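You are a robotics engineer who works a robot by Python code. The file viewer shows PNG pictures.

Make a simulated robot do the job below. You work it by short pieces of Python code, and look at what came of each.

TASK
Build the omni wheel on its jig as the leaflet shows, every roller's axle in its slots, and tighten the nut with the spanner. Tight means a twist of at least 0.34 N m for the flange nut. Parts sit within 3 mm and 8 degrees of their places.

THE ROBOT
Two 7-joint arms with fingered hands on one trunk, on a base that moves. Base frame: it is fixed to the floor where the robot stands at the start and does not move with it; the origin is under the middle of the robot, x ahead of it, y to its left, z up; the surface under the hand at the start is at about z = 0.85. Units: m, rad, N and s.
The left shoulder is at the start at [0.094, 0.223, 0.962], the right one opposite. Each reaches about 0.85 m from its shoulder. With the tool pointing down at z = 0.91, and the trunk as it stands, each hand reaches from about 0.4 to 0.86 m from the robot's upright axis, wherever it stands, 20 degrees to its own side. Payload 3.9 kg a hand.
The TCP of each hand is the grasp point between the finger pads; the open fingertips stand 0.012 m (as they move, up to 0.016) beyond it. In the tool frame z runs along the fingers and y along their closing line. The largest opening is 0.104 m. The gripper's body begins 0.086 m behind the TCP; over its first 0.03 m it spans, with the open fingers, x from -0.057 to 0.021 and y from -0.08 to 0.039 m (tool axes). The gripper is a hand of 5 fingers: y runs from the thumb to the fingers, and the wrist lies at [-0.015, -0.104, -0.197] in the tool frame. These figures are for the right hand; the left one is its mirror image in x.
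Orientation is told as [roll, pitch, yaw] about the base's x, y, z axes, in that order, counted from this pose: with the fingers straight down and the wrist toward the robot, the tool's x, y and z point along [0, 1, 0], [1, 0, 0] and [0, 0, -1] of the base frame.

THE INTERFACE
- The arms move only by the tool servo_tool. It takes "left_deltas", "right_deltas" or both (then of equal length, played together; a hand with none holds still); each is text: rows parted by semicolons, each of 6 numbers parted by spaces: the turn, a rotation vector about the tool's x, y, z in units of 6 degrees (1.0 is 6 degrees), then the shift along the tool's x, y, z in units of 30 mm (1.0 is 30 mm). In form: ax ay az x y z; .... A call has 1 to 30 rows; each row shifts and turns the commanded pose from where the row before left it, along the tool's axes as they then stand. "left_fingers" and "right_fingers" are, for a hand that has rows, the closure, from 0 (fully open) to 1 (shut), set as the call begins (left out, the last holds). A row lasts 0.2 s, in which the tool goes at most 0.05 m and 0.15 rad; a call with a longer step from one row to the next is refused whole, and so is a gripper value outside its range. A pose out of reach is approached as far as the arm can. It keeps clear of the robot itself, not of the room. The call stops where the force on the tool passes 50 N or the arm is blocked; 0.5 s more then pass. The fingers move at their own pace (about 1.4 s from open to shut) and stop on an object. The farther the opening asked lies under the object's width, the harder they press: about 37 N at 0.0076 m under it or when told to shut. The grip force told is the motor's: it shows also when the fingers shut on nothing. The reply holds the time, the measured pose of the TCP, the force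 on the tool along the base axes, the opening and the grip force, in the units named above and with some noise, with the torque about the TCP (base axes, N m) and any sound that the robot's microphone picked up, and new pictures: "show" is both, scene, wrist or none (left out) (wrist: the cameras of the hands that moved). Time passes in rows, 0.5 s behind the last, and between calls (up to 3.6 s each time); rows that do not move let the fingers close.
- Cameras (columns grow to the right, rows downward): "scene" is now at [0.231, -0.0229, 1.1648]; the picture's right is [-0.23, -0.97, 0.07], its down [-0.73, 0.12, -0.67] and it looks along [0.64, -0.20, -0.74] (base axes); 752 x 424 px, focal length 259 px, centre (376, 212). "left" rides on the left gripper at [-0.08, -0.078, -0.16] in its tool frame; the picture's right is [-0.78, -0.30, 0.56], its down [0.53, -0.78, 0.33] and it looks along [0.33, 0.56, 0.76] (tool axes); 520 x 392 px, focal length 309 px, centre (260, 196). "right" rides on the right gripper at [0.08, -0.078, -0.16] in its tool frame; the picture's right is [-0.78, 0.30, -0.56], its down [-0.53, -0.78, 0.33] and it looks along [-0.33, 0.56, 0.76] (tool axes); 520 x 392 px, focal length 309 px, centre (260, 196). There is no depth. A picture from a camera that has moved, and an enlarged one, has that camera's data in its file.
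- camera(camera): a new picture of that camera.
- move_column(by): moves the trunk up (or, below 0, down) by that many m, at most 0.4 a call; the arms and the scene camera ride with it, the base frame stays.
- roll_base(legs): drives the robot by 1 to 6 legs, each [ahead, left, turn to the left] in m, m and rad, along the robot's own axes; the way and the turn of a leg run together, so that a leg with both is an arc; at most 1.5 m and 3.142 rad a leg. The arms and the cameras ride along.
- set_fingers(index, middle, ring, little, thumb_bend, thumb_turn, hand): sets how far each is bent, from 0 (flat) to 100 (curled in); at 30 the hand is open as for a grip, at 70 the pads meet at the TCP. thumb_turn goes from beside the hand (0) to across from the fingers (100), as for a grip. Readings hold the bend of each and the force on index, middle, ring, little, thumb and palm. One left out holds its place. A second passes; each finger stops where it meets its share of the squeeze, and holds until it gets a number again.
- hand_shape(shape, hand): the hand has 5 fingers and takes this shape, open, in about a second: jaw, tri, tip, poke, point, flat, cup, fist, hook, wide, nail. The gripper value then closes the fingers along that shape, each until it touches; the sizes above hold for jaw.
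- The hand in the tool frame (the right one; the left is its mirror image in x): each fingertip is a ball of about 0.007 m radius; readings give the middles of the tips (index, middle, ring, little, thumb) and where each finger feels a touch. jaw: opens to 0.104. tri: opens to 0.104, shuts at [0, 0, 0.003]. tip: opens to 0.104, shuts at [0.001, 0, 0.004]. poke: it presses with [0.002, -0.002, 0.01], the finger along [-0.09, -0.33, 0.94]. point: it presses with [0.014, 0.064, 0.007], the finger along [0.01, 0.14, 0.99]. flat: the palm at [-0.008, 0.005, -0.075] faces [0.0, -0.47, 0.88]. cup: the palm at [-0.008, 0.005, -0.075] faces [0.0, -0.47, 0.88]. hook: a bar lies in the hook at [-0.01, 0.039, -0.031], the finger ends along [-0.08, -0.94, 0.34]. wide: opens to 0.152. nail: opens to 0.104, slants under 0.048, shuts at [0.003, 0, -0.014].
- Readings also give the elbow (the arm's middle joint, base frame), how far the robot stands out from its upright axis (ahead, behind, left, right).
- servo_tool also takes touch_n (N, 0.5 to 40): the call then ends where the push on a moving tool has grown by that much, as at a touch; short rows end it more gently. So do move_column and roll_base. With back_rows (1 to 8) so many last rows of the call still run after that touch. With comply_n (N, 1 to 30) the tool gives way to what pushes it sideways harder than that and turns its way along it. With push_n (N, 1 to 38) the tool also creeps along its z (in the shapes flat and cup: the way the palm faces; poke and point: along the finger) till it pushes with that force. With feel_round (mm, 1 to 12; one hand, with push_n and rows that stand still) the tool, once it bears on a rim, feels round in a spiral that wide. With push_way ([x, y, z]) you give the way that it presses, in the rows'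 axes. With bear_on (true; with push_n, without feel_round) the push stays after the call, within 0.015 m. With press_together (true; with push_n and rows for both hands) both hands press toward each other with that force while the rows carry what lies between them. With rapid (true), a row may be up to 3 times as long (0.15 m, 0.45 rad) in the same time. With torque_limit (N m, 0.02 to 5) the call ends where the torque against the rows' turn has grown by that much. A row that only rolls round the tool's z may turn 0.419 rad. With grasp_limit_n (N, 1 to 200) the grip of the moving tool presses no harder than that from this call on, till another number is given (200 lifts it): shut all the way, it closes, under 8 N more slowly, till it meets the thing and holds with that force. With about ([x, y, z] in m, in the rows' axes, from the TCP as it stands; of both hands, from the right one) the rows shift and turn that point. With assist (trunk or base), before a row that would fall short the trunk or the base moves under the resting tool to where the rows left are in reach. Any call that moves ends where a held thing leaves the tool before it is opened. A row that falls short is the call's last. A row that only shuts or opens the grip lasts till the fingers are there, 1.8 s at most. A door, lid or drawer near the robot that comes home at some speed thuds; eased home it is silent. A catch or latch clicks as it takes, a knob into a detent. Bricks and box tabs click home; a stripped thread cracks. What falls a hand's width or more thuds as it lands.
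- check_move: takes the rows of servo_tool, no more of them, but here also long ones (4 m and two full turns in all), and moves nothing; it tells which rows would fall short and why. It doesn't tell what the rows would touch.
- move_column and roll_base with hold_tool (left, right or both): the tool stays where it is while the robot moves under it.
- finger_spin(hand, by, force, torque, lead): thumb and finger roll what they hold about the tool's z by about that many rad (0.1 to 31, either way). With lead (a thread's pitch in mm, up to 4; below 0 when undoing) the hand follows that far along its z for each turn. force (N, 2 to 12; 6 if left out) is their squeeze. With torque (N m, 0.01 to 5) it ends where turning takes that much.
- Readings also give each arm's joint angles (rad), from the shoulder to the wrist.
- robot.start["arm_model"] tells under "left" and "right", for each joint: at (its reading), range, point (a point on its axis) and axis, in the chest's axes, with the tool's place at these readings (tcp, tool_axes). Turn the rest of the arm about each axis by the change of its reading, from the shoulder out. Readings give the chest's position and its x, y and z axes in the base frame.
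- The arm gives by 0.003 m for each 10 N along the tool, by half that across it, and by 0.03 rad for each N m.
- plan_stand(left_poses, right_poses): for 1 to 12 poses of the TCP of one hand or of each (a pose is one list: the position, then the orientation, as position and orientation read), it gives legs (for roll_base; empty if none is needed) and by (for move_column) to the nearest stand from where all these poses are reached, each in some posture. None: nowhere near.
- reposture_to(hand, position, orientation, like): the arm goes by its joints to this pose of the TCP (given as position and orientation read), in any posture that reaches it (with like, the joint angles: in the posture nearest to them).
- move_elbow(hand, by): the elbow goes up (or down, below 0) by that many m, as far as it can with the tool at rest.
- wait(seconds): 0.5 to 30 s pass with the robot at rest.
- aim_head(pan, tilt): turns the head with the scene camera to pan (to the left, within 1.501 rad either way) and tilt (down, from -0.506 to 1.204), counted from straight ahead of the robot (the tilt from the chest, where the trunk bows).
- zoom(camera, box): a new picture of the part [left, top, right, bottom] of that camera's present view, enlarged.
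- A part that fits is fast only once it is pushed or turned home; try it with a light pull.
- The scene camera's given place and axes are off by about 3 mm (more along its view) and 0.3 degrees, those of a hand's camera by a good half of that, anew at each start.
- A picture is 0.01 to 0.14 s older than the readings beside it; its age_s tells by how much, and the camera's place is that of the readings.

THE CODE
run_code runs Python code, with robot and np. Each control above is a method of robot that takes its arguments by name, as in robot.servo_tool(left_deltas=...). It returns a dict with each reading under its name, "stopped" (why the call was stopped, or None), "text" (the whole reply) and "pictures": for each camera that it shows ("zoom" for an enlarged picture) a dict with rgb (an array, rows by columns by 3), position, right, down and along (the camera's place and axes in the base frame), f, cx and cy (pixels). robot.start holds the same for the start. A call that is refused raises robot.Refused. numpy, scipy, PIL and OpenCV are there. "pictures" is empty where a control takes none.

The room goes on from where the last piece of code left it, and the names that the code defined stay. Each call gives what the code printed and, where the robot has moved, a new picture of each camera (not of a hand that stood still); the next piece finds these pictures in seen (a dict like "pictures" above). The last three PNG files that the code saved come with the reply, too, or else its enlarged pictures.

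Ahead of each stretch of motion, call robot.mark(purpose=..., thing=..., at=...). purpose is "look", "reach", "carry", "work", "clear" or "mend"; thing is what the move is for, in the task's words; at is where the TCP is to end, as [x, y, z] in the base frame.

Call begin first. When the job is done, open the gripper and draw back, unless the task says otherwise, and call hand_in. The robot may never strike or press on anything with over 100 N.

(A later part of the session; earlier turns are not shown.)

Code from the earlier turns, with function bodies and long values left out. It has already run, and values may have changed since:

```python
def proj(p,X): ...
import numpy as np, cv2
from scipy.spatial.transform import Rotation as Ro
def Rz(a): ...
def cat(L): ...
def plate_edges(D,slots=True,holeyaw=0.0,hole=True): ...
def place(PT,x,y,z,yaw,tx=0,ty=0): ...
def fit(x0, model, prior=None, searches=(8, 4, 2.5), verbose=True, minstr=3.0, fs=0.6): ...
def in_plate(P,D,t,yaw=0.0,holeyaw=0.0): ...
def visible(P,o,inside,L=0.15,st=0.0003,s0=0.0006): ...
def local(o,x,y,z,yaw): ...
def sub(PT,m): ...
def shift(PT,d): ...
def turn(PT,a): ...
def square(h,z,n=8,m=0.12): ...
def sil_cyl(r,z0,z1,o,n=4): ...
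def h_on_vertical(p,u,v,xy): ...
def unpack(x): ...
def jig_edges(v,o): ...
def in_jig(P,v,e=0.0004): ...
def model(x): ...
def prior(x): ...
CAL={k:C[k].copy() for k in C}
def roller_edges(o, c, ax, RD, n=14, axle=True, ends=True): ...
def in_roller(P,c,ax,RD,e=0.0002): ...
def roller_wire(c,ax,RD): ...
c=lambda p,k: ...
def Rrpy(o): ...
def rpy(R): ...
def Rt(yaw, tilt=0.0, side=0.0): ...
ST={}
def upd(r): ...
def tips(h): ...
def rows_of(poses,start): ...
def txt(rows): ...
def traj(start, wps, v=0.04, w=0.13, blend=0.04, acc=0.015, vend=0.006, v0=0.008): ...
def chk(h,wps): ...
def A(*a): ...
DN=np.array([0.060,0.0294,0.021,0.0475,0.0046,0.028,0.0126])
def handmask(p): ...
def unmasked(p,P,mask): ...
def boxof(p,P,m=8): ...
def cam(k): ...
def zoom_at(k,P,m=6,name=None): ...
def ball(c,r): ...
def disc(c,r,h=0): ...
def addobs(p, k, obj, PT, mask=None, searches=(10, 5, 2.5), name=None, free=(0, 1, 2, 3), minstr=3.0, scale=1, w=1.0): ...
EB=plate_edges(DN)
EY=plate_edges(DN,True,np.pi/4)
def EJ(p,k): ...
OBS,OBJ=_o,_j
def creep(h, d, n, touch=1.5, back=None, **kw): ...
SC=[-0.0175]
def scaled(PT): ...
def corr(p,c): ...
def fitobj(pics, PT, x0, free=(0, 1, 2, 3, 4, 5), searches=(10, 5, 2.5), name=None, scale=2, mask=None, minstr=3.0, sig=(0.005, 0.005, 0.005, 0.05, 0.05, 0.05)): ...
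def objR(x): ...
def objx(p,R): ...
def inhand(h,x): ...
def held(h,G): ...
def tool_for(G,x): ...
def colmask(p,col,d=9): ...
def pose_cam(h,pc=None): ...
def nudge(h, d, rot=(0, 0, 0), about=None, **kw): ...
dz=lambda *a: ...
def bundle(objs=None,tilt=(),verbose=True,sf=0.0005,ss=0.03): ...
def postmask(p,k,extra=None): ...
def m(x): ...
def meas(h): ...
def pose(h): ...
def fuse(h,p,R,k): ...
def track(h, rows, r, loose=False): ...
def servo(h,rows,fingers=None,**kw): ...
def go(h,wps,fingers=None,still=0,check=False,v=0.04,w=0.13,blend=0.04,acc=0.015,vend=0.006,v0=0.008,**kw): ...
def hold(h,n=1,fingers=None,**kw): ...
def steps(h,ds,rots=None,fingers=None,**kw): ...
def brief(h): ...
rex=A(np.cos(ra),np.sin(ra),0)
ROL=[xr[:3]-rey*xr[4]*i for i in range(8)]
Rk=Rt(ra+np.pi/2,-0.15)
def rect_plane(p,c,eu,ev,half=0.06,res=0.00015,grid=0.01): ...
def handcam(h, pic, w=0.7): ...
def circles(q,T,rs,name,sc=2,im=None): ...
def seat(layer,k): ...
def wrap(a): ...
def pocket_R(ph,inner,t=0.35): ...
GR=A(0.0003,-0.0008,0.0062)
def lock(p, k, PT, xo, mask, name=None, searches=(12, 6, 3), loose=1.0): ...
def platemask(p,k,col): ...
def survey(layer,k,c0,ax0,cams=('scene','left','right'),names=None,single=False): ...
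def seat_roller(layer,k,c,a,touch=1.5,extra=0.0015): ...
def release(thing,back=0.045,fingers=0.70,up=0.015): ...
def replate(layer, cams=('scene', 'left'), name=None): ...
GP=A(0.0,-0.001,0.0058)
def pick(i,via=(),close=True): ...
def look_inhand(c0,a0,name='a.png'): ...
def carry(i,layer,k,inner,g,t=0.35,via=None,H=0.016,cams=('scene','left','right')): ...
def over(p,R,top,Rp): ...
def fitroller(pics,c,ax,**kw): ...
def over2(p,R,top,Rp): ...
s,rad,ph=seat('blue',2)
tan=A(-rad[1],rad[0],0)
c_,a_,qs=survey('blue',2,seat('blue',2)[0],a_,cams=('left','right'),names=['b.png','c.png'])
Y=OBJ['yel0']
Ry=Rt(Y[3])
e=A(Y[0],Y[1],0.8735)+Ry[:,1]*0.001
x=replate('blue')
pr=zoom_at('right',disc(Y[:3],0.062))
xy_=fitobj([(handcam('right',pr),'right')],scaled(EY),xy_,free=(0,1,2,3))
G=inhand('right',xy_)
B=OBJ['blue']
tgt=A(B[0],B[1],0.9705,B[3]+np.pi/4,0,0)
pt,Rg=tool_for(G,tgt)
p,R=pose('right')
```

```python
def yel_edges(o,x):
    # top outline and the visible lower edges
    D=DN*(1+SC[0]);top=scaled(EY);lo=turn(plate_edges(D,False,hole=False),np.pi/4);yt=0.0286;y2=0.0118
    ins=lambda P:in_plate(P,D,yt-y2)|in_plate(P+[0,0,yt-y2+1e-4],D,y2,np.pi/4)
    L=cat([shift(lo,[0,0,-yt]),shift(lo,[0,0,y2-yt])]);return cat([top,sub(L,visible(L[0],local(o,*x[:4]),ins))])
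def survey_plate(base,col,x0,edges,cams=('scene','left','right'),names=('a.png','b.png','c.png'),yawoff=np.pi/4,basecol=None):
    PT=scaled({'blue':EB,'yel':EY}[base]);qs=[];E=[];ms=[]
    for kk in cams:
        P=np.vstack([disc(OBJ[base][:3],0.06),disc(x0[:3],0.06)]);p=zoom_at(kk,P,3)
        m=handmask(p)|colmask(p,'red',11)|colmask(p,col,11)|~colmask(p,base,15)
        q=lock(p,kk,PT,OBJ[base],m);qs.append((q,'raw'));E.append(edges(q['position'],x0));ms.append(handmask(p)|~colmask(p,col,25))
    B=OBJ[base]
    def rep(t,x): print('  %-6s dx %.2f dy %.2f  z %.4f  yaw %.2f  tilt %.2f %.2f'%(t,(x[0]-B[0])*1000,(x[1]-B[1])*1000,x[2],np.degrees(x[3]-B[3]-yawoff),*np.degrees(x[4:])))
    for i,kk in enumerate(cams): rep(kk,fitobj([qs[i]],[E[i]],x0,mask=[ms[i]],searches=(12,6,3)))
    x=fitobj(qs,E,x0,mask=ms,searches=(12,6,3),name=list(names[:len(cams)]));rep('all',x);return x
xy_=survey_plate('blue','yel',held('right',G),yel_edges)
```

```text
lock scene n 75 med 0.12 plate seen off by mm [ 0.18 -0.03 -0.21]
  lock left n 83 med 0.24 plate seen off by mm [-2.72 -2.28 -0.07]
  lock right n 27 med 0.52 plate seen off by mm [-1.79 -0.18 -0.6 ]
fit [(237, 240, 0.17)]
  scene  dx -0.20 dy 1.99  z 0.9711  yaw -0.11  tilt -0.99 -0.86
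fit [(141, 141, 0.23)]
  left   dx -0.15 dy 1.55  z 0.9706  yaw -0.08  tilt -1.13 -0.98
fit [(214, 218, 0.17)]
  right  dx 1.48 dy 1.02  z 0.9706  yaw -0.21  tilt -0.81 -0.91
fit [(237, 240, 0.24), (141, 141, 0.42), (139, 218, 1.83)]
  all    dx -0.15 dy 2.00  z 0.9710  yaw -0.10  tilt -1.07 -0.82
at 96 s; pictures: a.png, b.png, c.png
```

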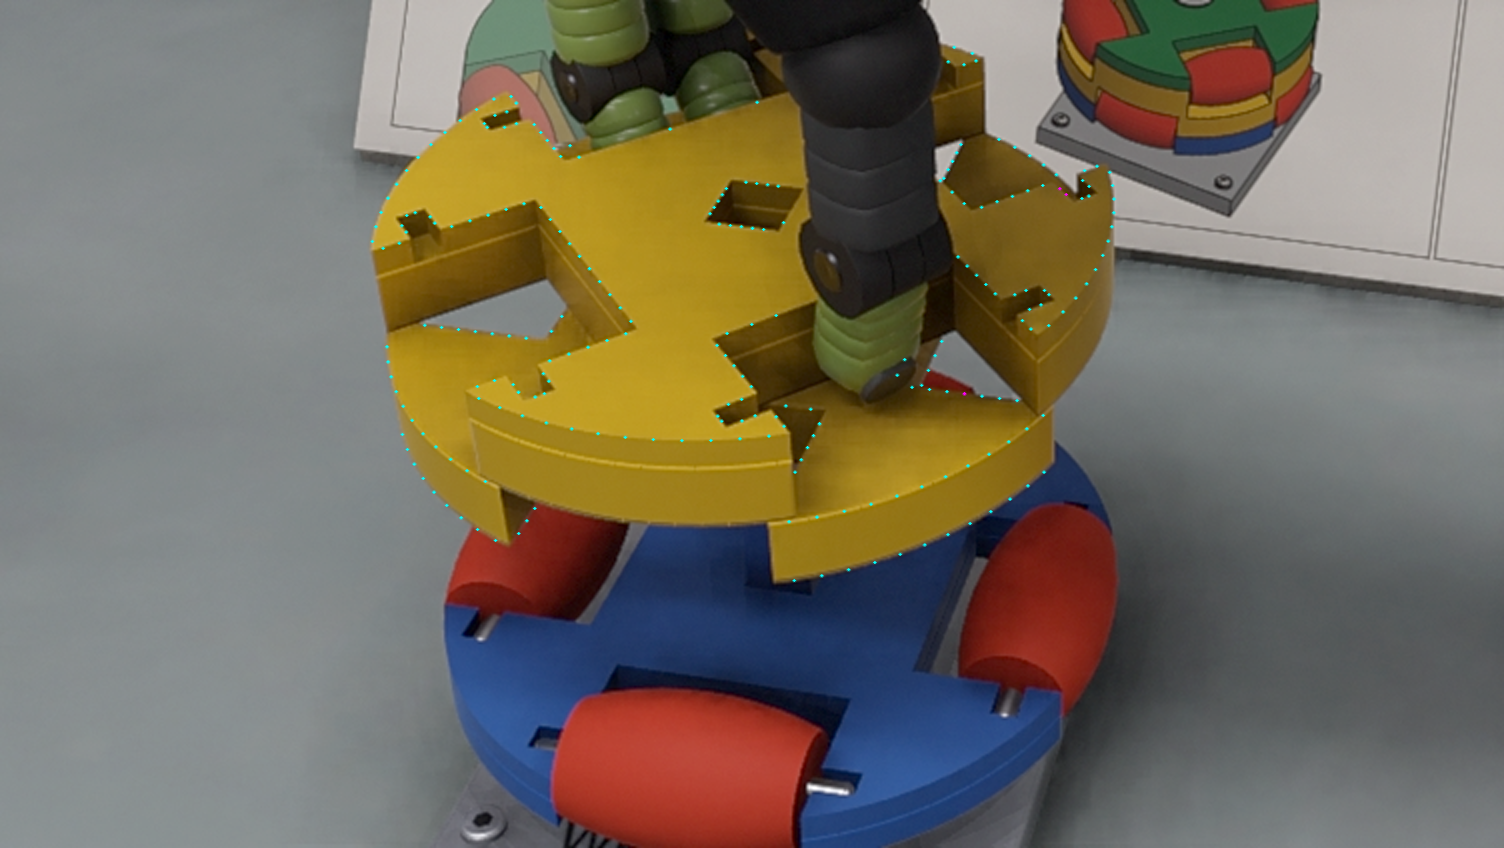

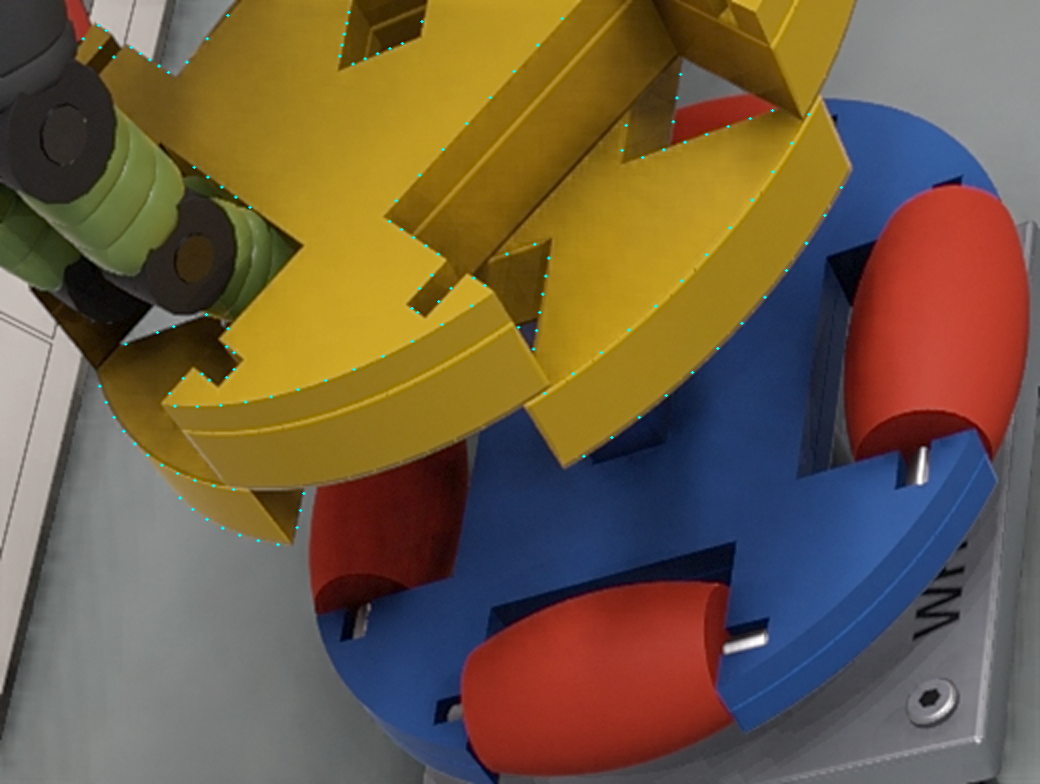

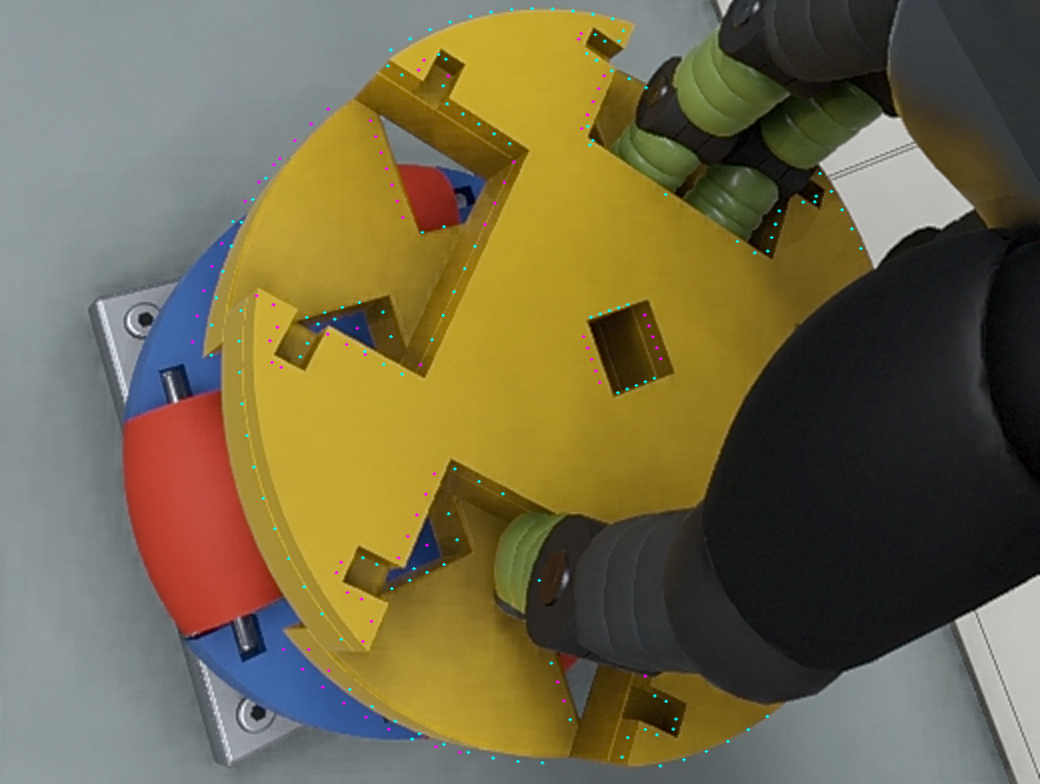

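```python
print(OBJ['blue'])
B=OBJ['blue'];xy_=A(B[0]-0.00017,B[1]+0.0018,0.9709,B[3]+np.pi/4-0.0017,np.radians(-1.05),np.radians(-0.9))
p,R=pose('right');G=inhand('right',xy_)
def correct(h,x,tgt,dzs,**kw):
    # first row: turn and sideways shift that bring the held thing x onto tgt; then down
    p,R=pose(h);M=objR(tgt)@objR(x).T;rv=Ro.from_matrix(M).as_rotvec();lat=A(tgt[0]-x[0],tgt[1]-x[1],0)+M@(p-x[:3])-(p-x[:3])
    ds=[A(0,0,-z/1000) for z in dzs];ds[0]=ds[0]+lat
    return steps(h,ds,rots=[rv],**kw)
tgt=A(B[0]+0.00005,B[1]+0.00015,0,B[3]+np.pi/4,0,0)
r=correct('right',xy_,tgt,[0.5,2,4,4,2.2],touch_n=3)
xy_=survey_plate('blue','yel',held('right',G),yel_edges,cams=('scene','left'))
```

```text
[ 0.5803 -0.0147  0.8911 -0.3577 -0.      0.    ]
right t 97.6 pos [ 0.5828 -0.0164  0.9541] ori [0.017 0.009 0.426] F [-0.7  0.5 -2.1] T [-0.01  0.02 -0.01] w 0.0492 gf 18.3 ff [ 8.9  8.4  0.   0.  17.5  0. ] stop None
    ['right_touch: [[0.0096, 0.0267, 0.0042], [-0.0091, 0.0269, 0.0039], -, -, [-0.0002, -0.0318, 0.0029]]']
  lock scene n 65 med 0.13 plate seen off by mm [ 0.05 -0.   -0.16]
  lock left n 64 med 0.26 plate seen off by mm [-2.75 -2.01  0.31]
fit [(239, 239, 0.14)]
  scene  dx 0.41 dy -0.12  z 0.9578  yaw -0.19  tilt -0.09 0.29
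fit [(172, 172, 0.17)]
  left   dx 0.42 dy -0.41  z 0.9574  yaw -0.22  tilt -0.14 0.20
fit [(239, 239, 0.25), (172, 172, 0.37)]
  all    dx 0.44 dy -0.09  z 0.9577  yaw -0.21  tilt -0.14 0.33
at 98 s; pictures: scene, right, a.png, b.png
```

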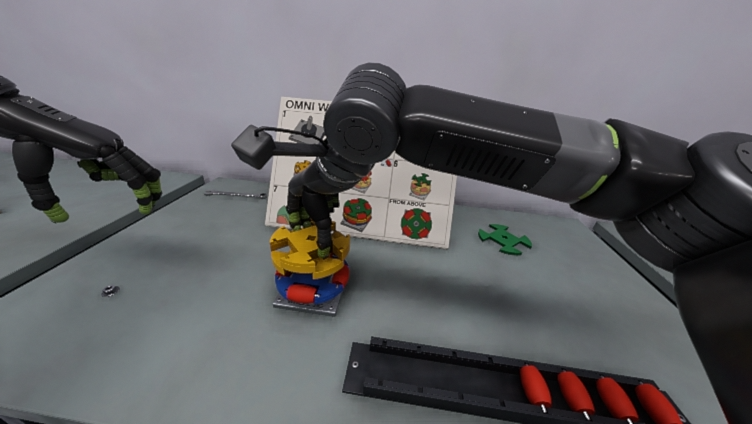

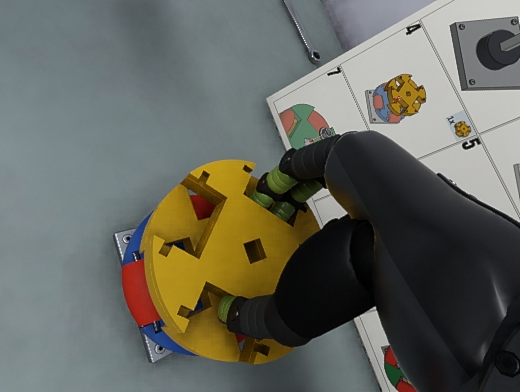

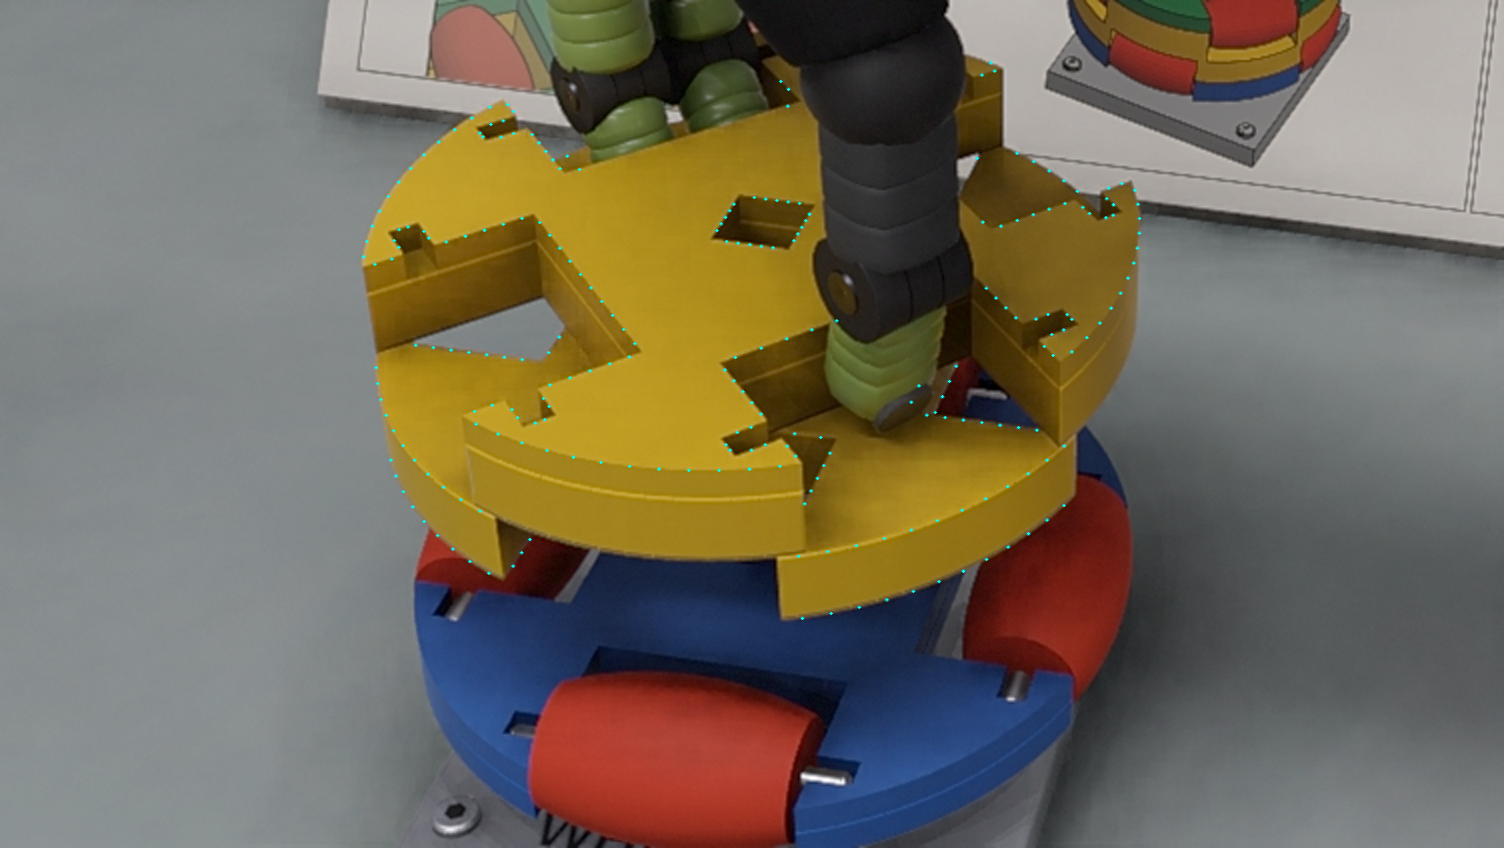

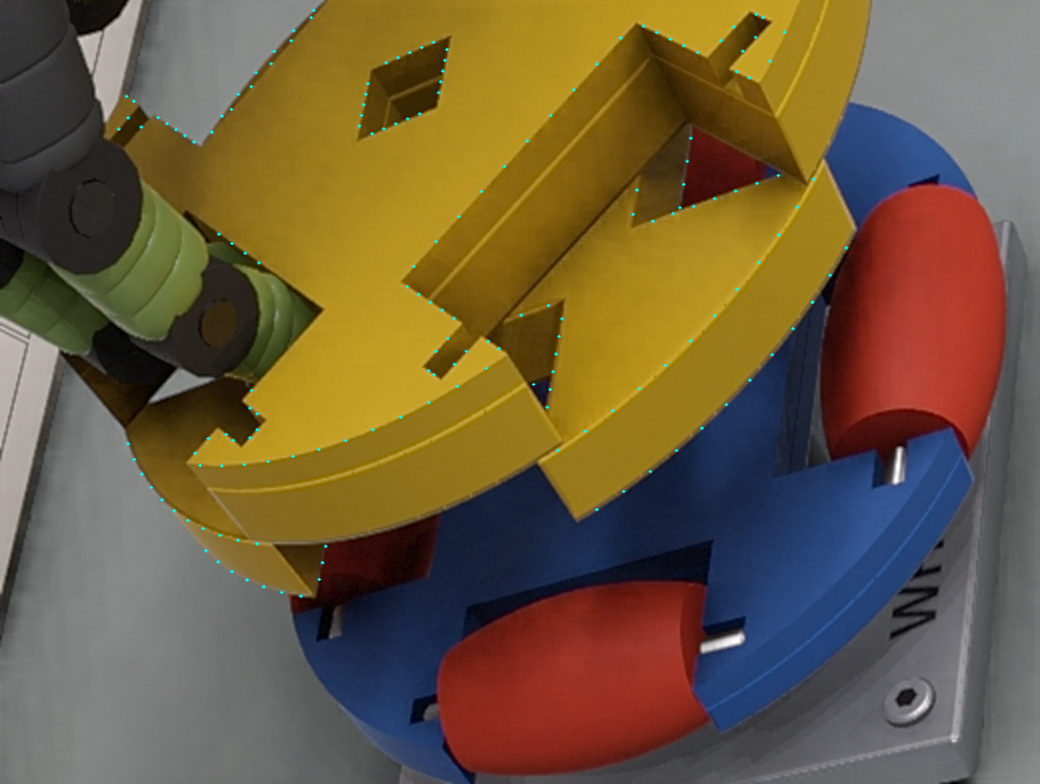

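```python
xy_=A(B[0]+0.00042,B[1]-0.00025,0.9576,B[3]+np.pi/4+np.radians(-0.2),np.radians(-0.12),np.radians(0.25));G=inhand('right',xy_)
r=correct('right',xy_,tgt,[0.3,0.7,1,1,2,4,5,5,5,4,2,1.5,1.5,1.5,1.5,1.5,1,1,1],touch_n=5)
xy_=survey_plate('blue','yel',held('right',G),yel_edges,cams=('scene','left'))
```

```text
right t 101.6 pos [ 0.5814 -0.0137  0.9161] ori [0.018 0.    0.428] F [ 0.7 -1.1  2.4] T [-0.06  0.05  0.  ] w 0.0491 gf 18.3 ff [ 8.9  8.9  0.   0.  18.   0. ] stop None
    ['right_touch: [[0.0088, 0.0268, 0.0039], [-0.0092, 0.0272, 0.005], -, -, [0.0007, -0.0315, 0.0034]]']
  lock scene n 1 med 0.29 plate seen off by mm [0.85 2.35 0.82]
  lock left n 1 med 0.31 plate seen off by mm [-1.51 -1.51  1.14]
fit [(227, 231, 0.19)]
  scene  dx -0.68 dy -1.94  z 0.9189  yaw 0.45  tilt -0.06 0.02
fit [(222, 228, 0.21)]
  left   dx -0.87 dy -0.45  z 0.9181  yaw 0.40  tilt -0.06 -0.20
fit [(225, 231, 0.28), (182, 228, 2.42)]
  all    dx -0.04 dy -1.87  z 0.9183  yaw 0.48  tilt 0.00 -0.02
at 102 s; pictures: scene, right, a.png, b.png
```

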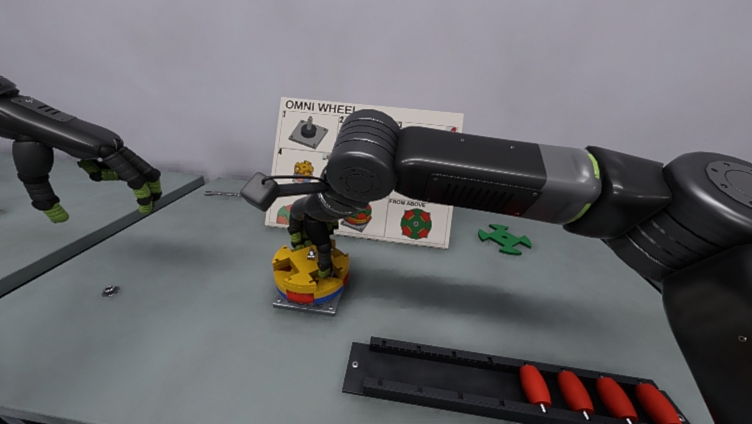

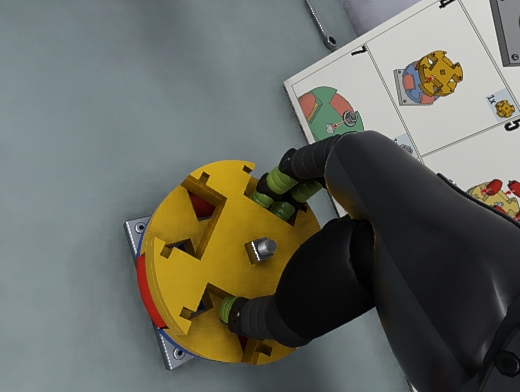

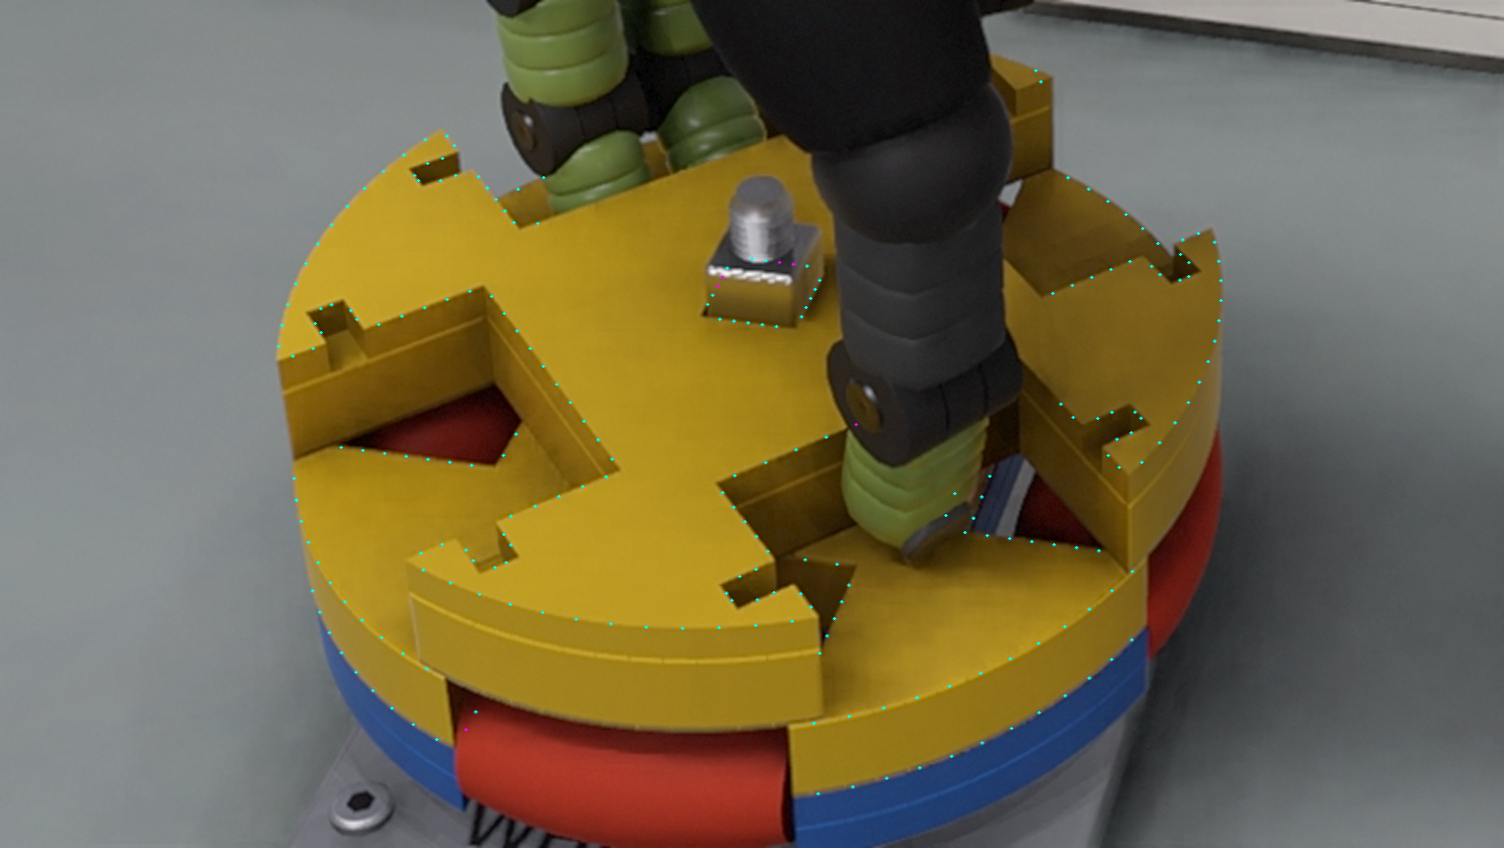

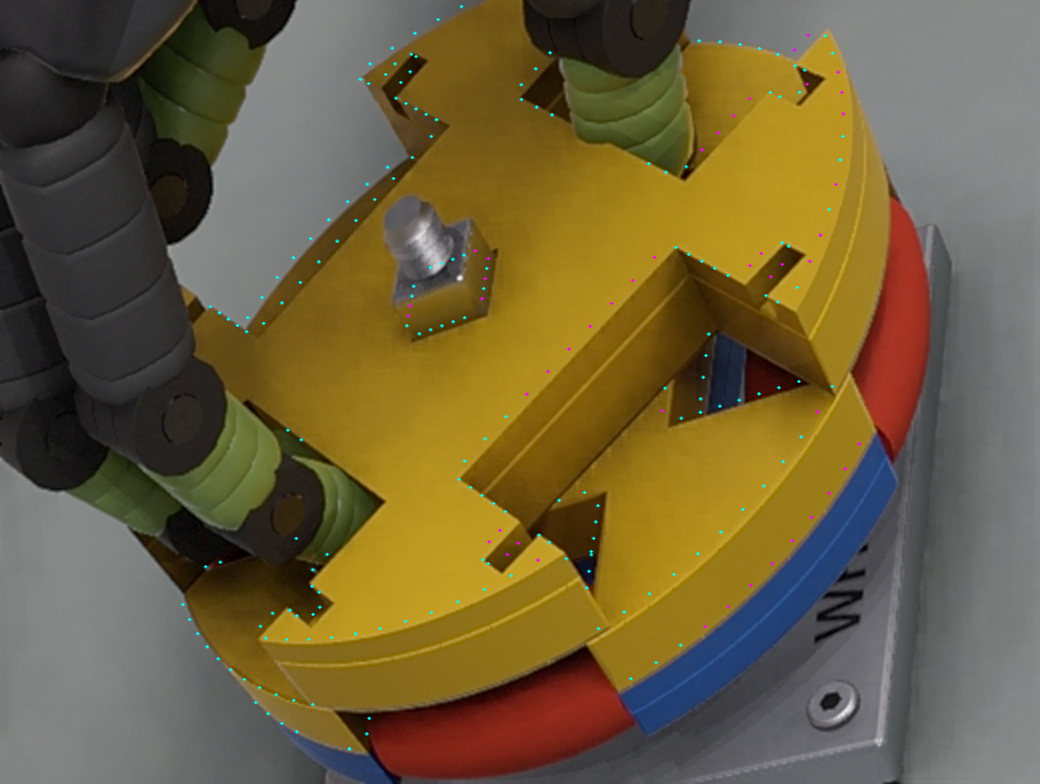

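```python
p,R=pose('right');e=p+[0,0,0.055]
robot.mark(purpose='clear',thing='yellow plate',at=e.tolist())
rows=[np.zeros(6)]*2+rows_of(traj((p,R),[(e,R)],v=0.03,v0=0.006,acc=0.01,vend=0.012),(p,R))
r=servo('right',rows,0.33)
OBJ['yel']=A(B[0],B[1],0.9197,B[3]+np.pi/4+0.006,0,0)
def postmask(p,k,extra=None,z0=0.918):
    q=corr(p,CAL[k]);j=OBJ['jig'];P=place(square(0.0065,0,2,0),j[0],j[1],0,j[3])[0];P=np.vstack([P+[0,0,z0],P+[0,0,0.938]])
    m=np.zeros(p['rgb'].shape[:2],np.uint8);cv2.fillConvexPoly(m,cv2.convexHull(proj(q,P).astype(np.int32)),1)
    return cv2.dilate(m,np.ones((9,9),np.uint8))>0
p1=zoom_at('scene',disc(OBJ['yel'][:3],0.062),3)
print(fitobj([(p1,'scene')],scaled(EY),OBJ['yel'],mask=platemask(p1,'scene','yel')))
x=replate('yel',name='b.png');OBJ['yel'][:2]=x[:2];print(OBJ['yel'])
def pick(i,via=(),close=True,fingers=None):
    e=ROL[i]-Rk@GP+[0,0,-0.0007];robot.mark(purpose='reach',thing='roller %d'%(i+1),at=e.tolist())
    r=go('right',list(via)+[(e-Rk[:,2]*0.065,Rk),(e,Rk)],fingers=fingers,v=0.04,vend=0.003,acc=0.011,blend=0.03,v0=0.012)
    ff=np.array(ST['right_finger forces'])
    if r['stopped'] or ff.max()>0.6: print('TOUCH before closing');return False
    r=hold('right',2,fingers=1.0,grasp_limit_n=6)
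    return look_inhand(ROL[i],rex)
p,R=pose('right')
g=pick(4,via=[(A(0.50,-0.11,0.975),Rt(0.75,-0.06))],fingers=0.70)
```

```text
right t 104.1 pos [ 0.5822 -0.0143  0.9678] ori [0.018 0.    0.428] F [ 1.1 -0.4 -0.4] T [0.   0.03 0.02] w 0.0683 gf 0.0 ff [0.1 0.  0.  0.  0.1 0.1] stop None
fit [(161, 162, 0.12)]
[ 0.5811 -0.0143  0.9196  0.4309 -0.0004 -0.0003]
fit [(162, 162, 0.11)]
  plate moved mm [0.73 0.39] deg -0.15
[ 0.581  -0.0143  0.9197  0.4311  0.      0.    ]
right t 108.1 pos [ 0.3603 -0.266   0.8747] ori [0.001 0.145 1.215] F [-0.6 -0.4 -0.7] T [0.   0.   0.02] w 0.0314 gf 0.0 ff [0. 0. 0. 0. 0. 0.] stop None
    rows 14 read off mm [ 0.8 -0.2 -0.9] deg [ 0.29 -0.05 -0.06]
right t 109.6 pos [ 0.3602 -0.266   0.8745] ori [0.001 0.145 1.215] F [-0.7  1.3 -0.8] T [ 0.01 -0.06  0.02] w 0.0208 gf 5.5 ff [4.1 2.8 0.  0.  6.4 0.1] stop None
    ['right_touch: [[0.0077, 0.0112, 0.0049], [-0.0081, 0.011, 0.0042], -, -, [-0.0002, -0.014, 0.0029]]']
fit [(29, 32, 0.16)]
  in tool (hand cam) [-0.79 -0.85  3.86] [-1.      0.006  -0.0007]
at 110 s; pictures: scene, right, b.png, a.png
```

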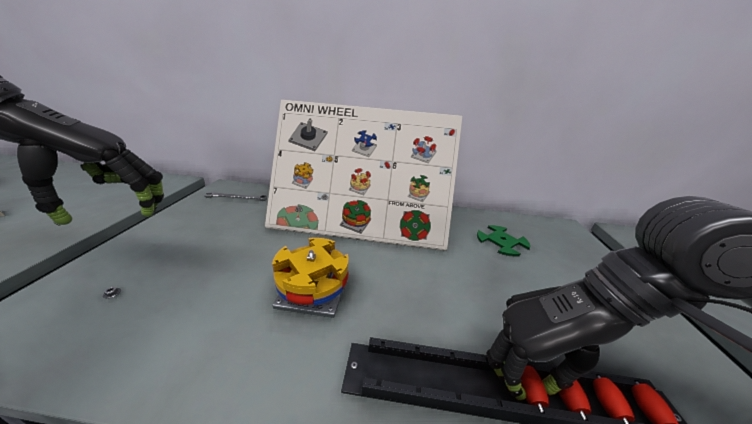

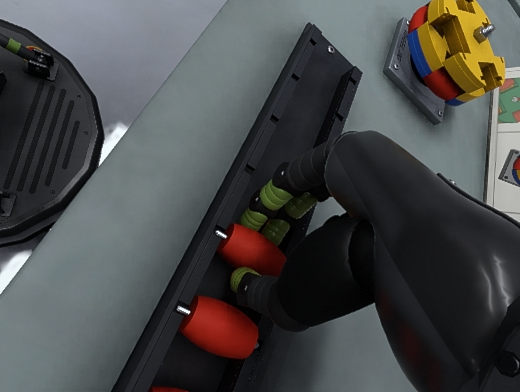

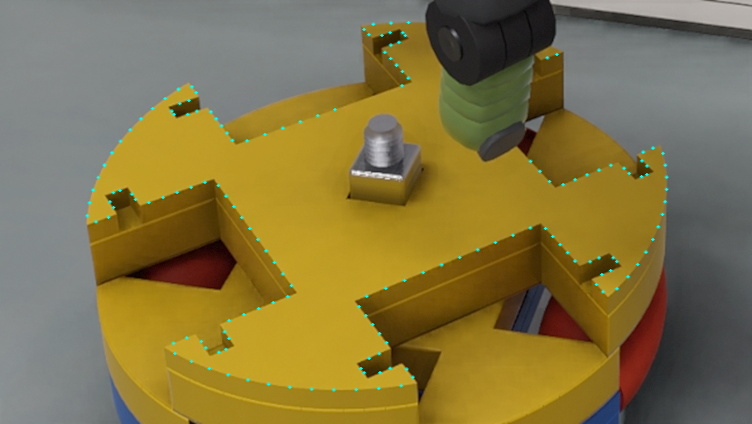

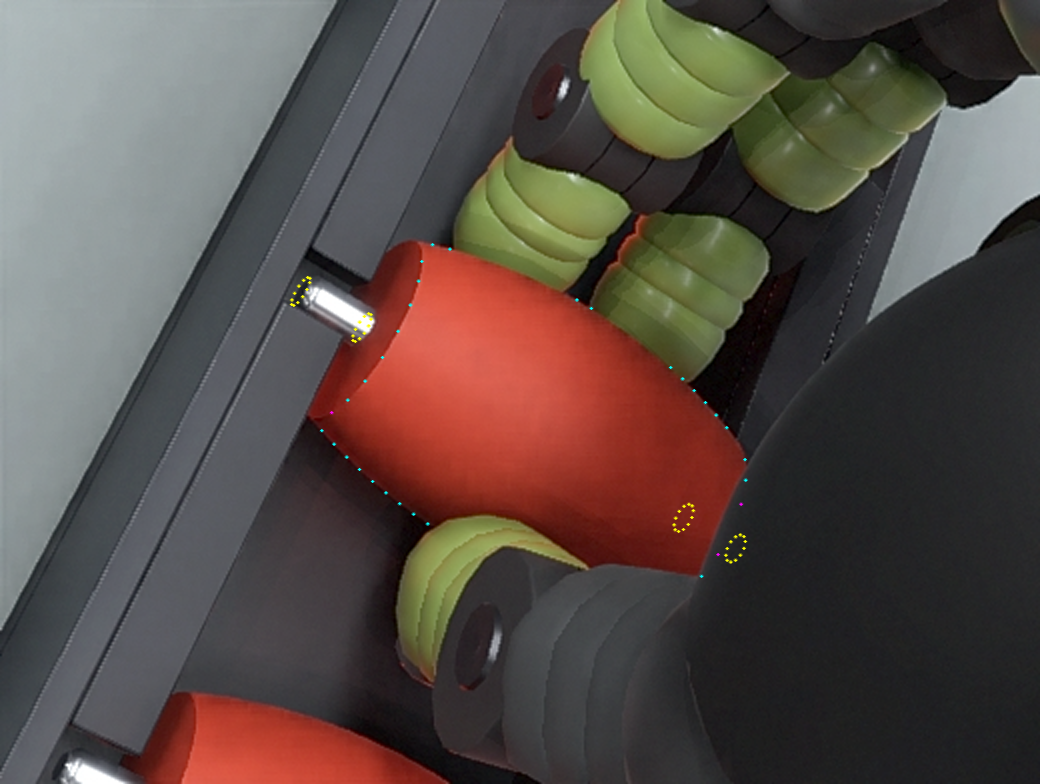

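```python
for k,inner in ((0,'thumb'),(1,'thumb'),(2,'fingers'),(3,'fingers')):
    s,rad,ph=seat('yel',k);Rp=pocket_R(ph,inner,0.42);print(k,inner,s,np.degrees(rpy(Rp)).round(0),end=' ')
    p,R=pose('right');r=robot.check_move(right_deltas=txt(rows_of([(p+[0,0,0.08],R),(s-Rp@GR+[0,0,0.07],Rp),(s-Rp@GR,Rp)],(p,R))));print(r['text'].split('right fingertips')[0])
def carry(i,layer,k,inner,g,t=0.35,via=None,H=0.016,cams=('scene','left','right'),ztop=0.972):
    s,rad,ph=seat(layer,k);Rp=pocket_R(ph,inner,t)@Rz(0.018)
    gr=A(g[0][0],-0.0003,g[0][2]+0.0002);e=s-Rp@gr
    robot.mark(purpose='carry',thing='roller %d'%(i+1),at=e.tolist())
    p,R=pose('right');hov=e+[0,0,H];top=A(hov[0],hov[1],ztop)+rad*0.004
    wps=[(A(p[0],p[1],0.94),R)]+(via(p,R,top,Rp) if via else [])+[(top,Rp),(hov,Rp)]
    r=go('right',wps,v=0.04,v0=0.005,acc=0.011,vend=0.004,blend=0.03)
    p,R=pose('right');c,a,qs=survey(layer,k,p+R@gr,Rp@Rz(-0.018)@A(1,0,0),cams=cams,names=['a.png','b.png','c.png'],single=True)
    print('  in tool',(R.T@(c-p)*1000).round(2),R.T@a);return c,a
c_,a_=carry(4,'yel',0,'thumb',g,t=0.42,via=over,ztop=0.975)
```

```text
0 thumb [0.6238 0.0053 0.9167] [ 0. 24. 25.] every row is in reach

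1 thumb [0.5614 0.0284 0.9167] [  0.  24. 115.] every row is in reach

2 fingers [ 0.5383 -0.034   0.9167] [  0. -24.  25.] every row is in reach

3 fingers [ 0.6007 -0.0571  0.9167] [  0. -24. 115.] every row is in reach

right t 114.0 pos [0.6258 0.007  0.9359] ori [-0.012  0.421  0.411] F [-0.6 -0.2 -0.8] T [0.02 0.02 0.04] w 0.0199 gf 5.6 ff [3.7 2.7 0.  0.  6.3 0.1] stop None
    ['right_touch: [[0.007, 0.0104, 0.005], [-0.0081, 0.0114, 0.0055], -, -, [-0.0005, -0.0138, 0.003]]']
    rows 17 read off mm [ 0.6  0.1 -0.4] deg [-0.21 -0.03  0.07]
  lock scene n 182 med 0.09 plate seen off by mm [-0.22 -0.17  0.2 ]
  lock left n 82 med 0.45 plate seen off by mm [-0.88  0.62  1.44]
  lock right n 115 med 0.12 plate seen off by mm [-0.42 -1.18 -0.42]
fit [(36, 37, 0.15)]
  scene  radial 2.05  along -0.75  up 14.80  yaw -1.15  slope 0.12
fit [(41, 41, 0.16)]
  left   radial -2.80  along -2.81  up 13.74  yaw -0.05  slope 0.39
fit [(27, 29, 0.18)]
  right  radial 0.48  along -0.58  up 15.21  yaw -0.28  slope 0.09
fit [(36, 37, 0.17), (18, 33, 1.43), (24, 25, 0.51)]
  all    radial 0.20  along -0.15  up 16.29  yaw -1.21  slope 0.09
  in tool [-0.91 -0.36  3.69] [ 0.9999  0.0007 -0.0108]
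at 114 s; pictures: scene, right, a.png, b.png, c.png
```

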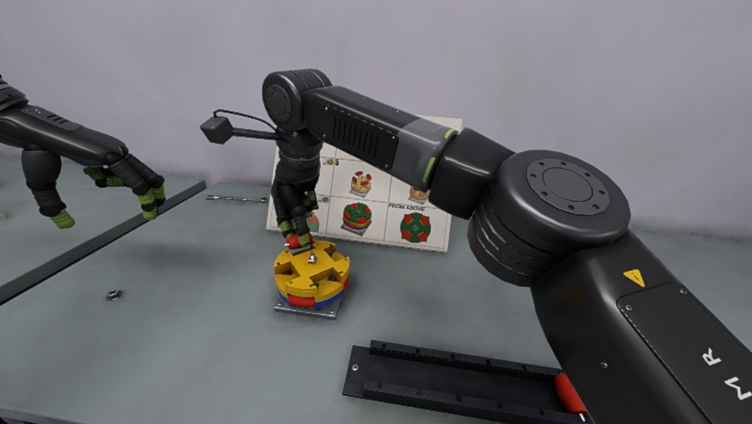

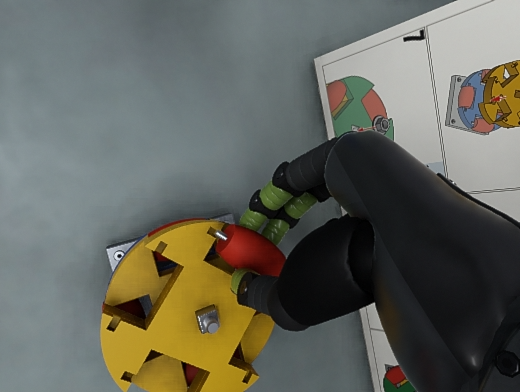

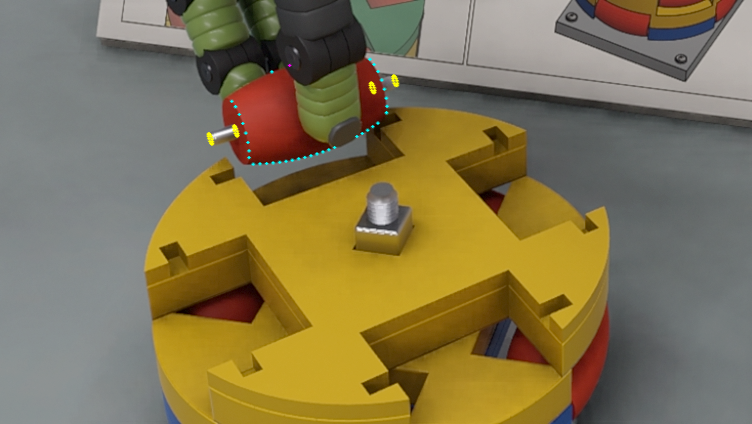

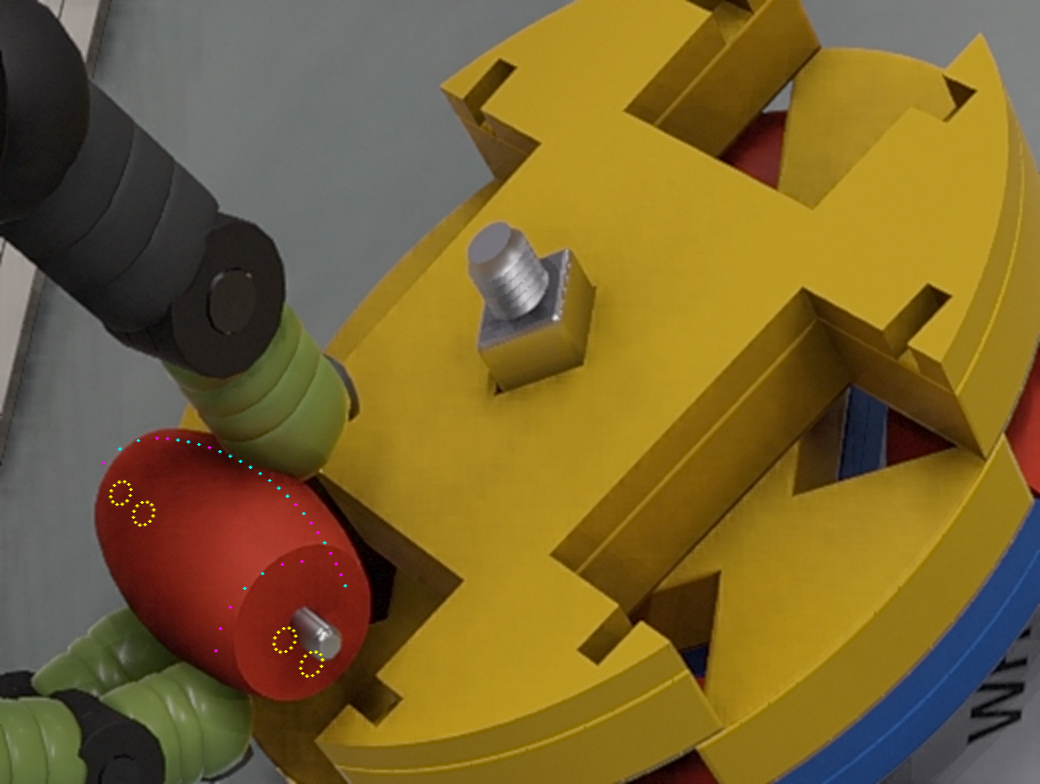

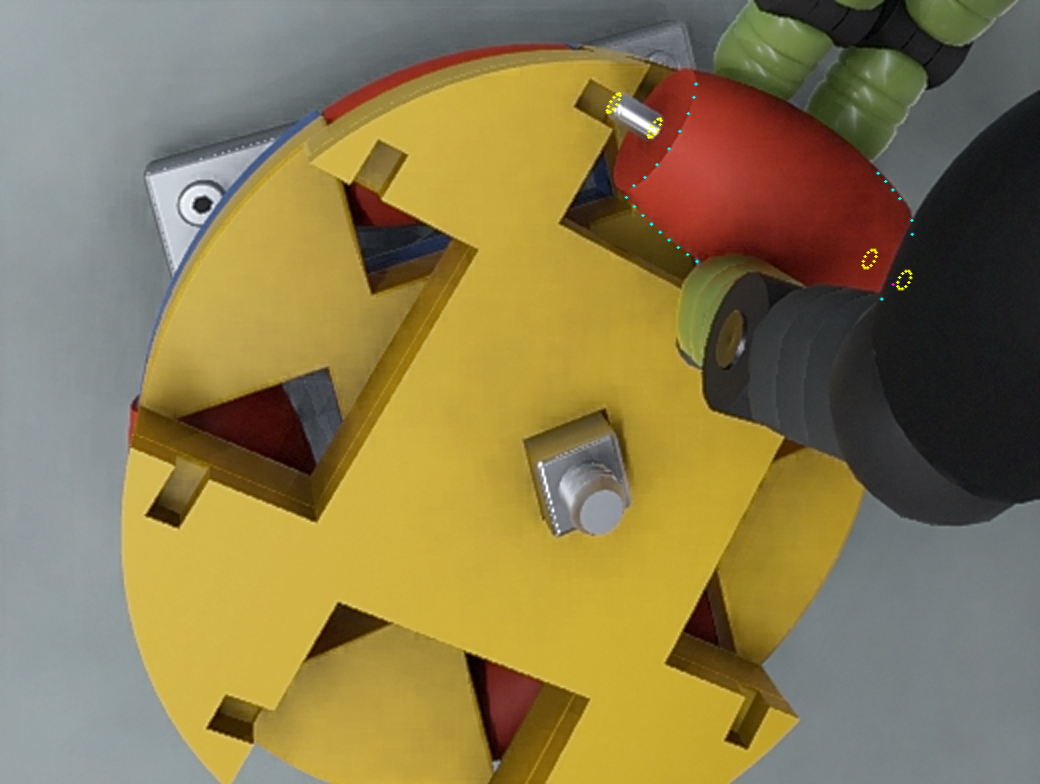

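```python
PRE={'left':A(0.0027,0.0023,0.0002),'right':np.zeros(3)}
_hc=handcam
def handcam(h,pic,w=0.7):
    q=_hc(h,pic,w);q['position']=q['position']+PRE[h];return q
c_,a_,qs=survey('yel',0,c_,a_,names=['a.png','b.png','c.png'],single=True)
```

```text
lock scene n 182 med 0.09 plate seen off by mm [-0.22 -0.17  0.2 ]
  lock left n 130 med 0.13 plate seen off by mm [-0.25 -0.05  0.17]
  lock right n 114 med 0.12 plate seen off by mm [-0.42 -1.18 -0.42]
fit [(33, 35, 0.15)]
  scene  radial 2.10  along -0.77  up 14.77  yaw -1.13  slope 0.15
fit [(41, 41, 0.19)]
  left   radial 0.26  along -1.45  up 14.84  yaw 0.00  slope 0.44
fit [(28, 29, 0.18)]
  right  radial 0.48  along -0.51  up 15.32  yaw -0.36  slope 0.18
fit [(34, 36, 0.25), (41, 41, 0.32), (26, 27, 0.31)]
  all    radial 0.50  along -0.03  up 15.93  yaw -0.34  slope 0.72
at 114 s; pictures: a.png, b.png, c.png
```

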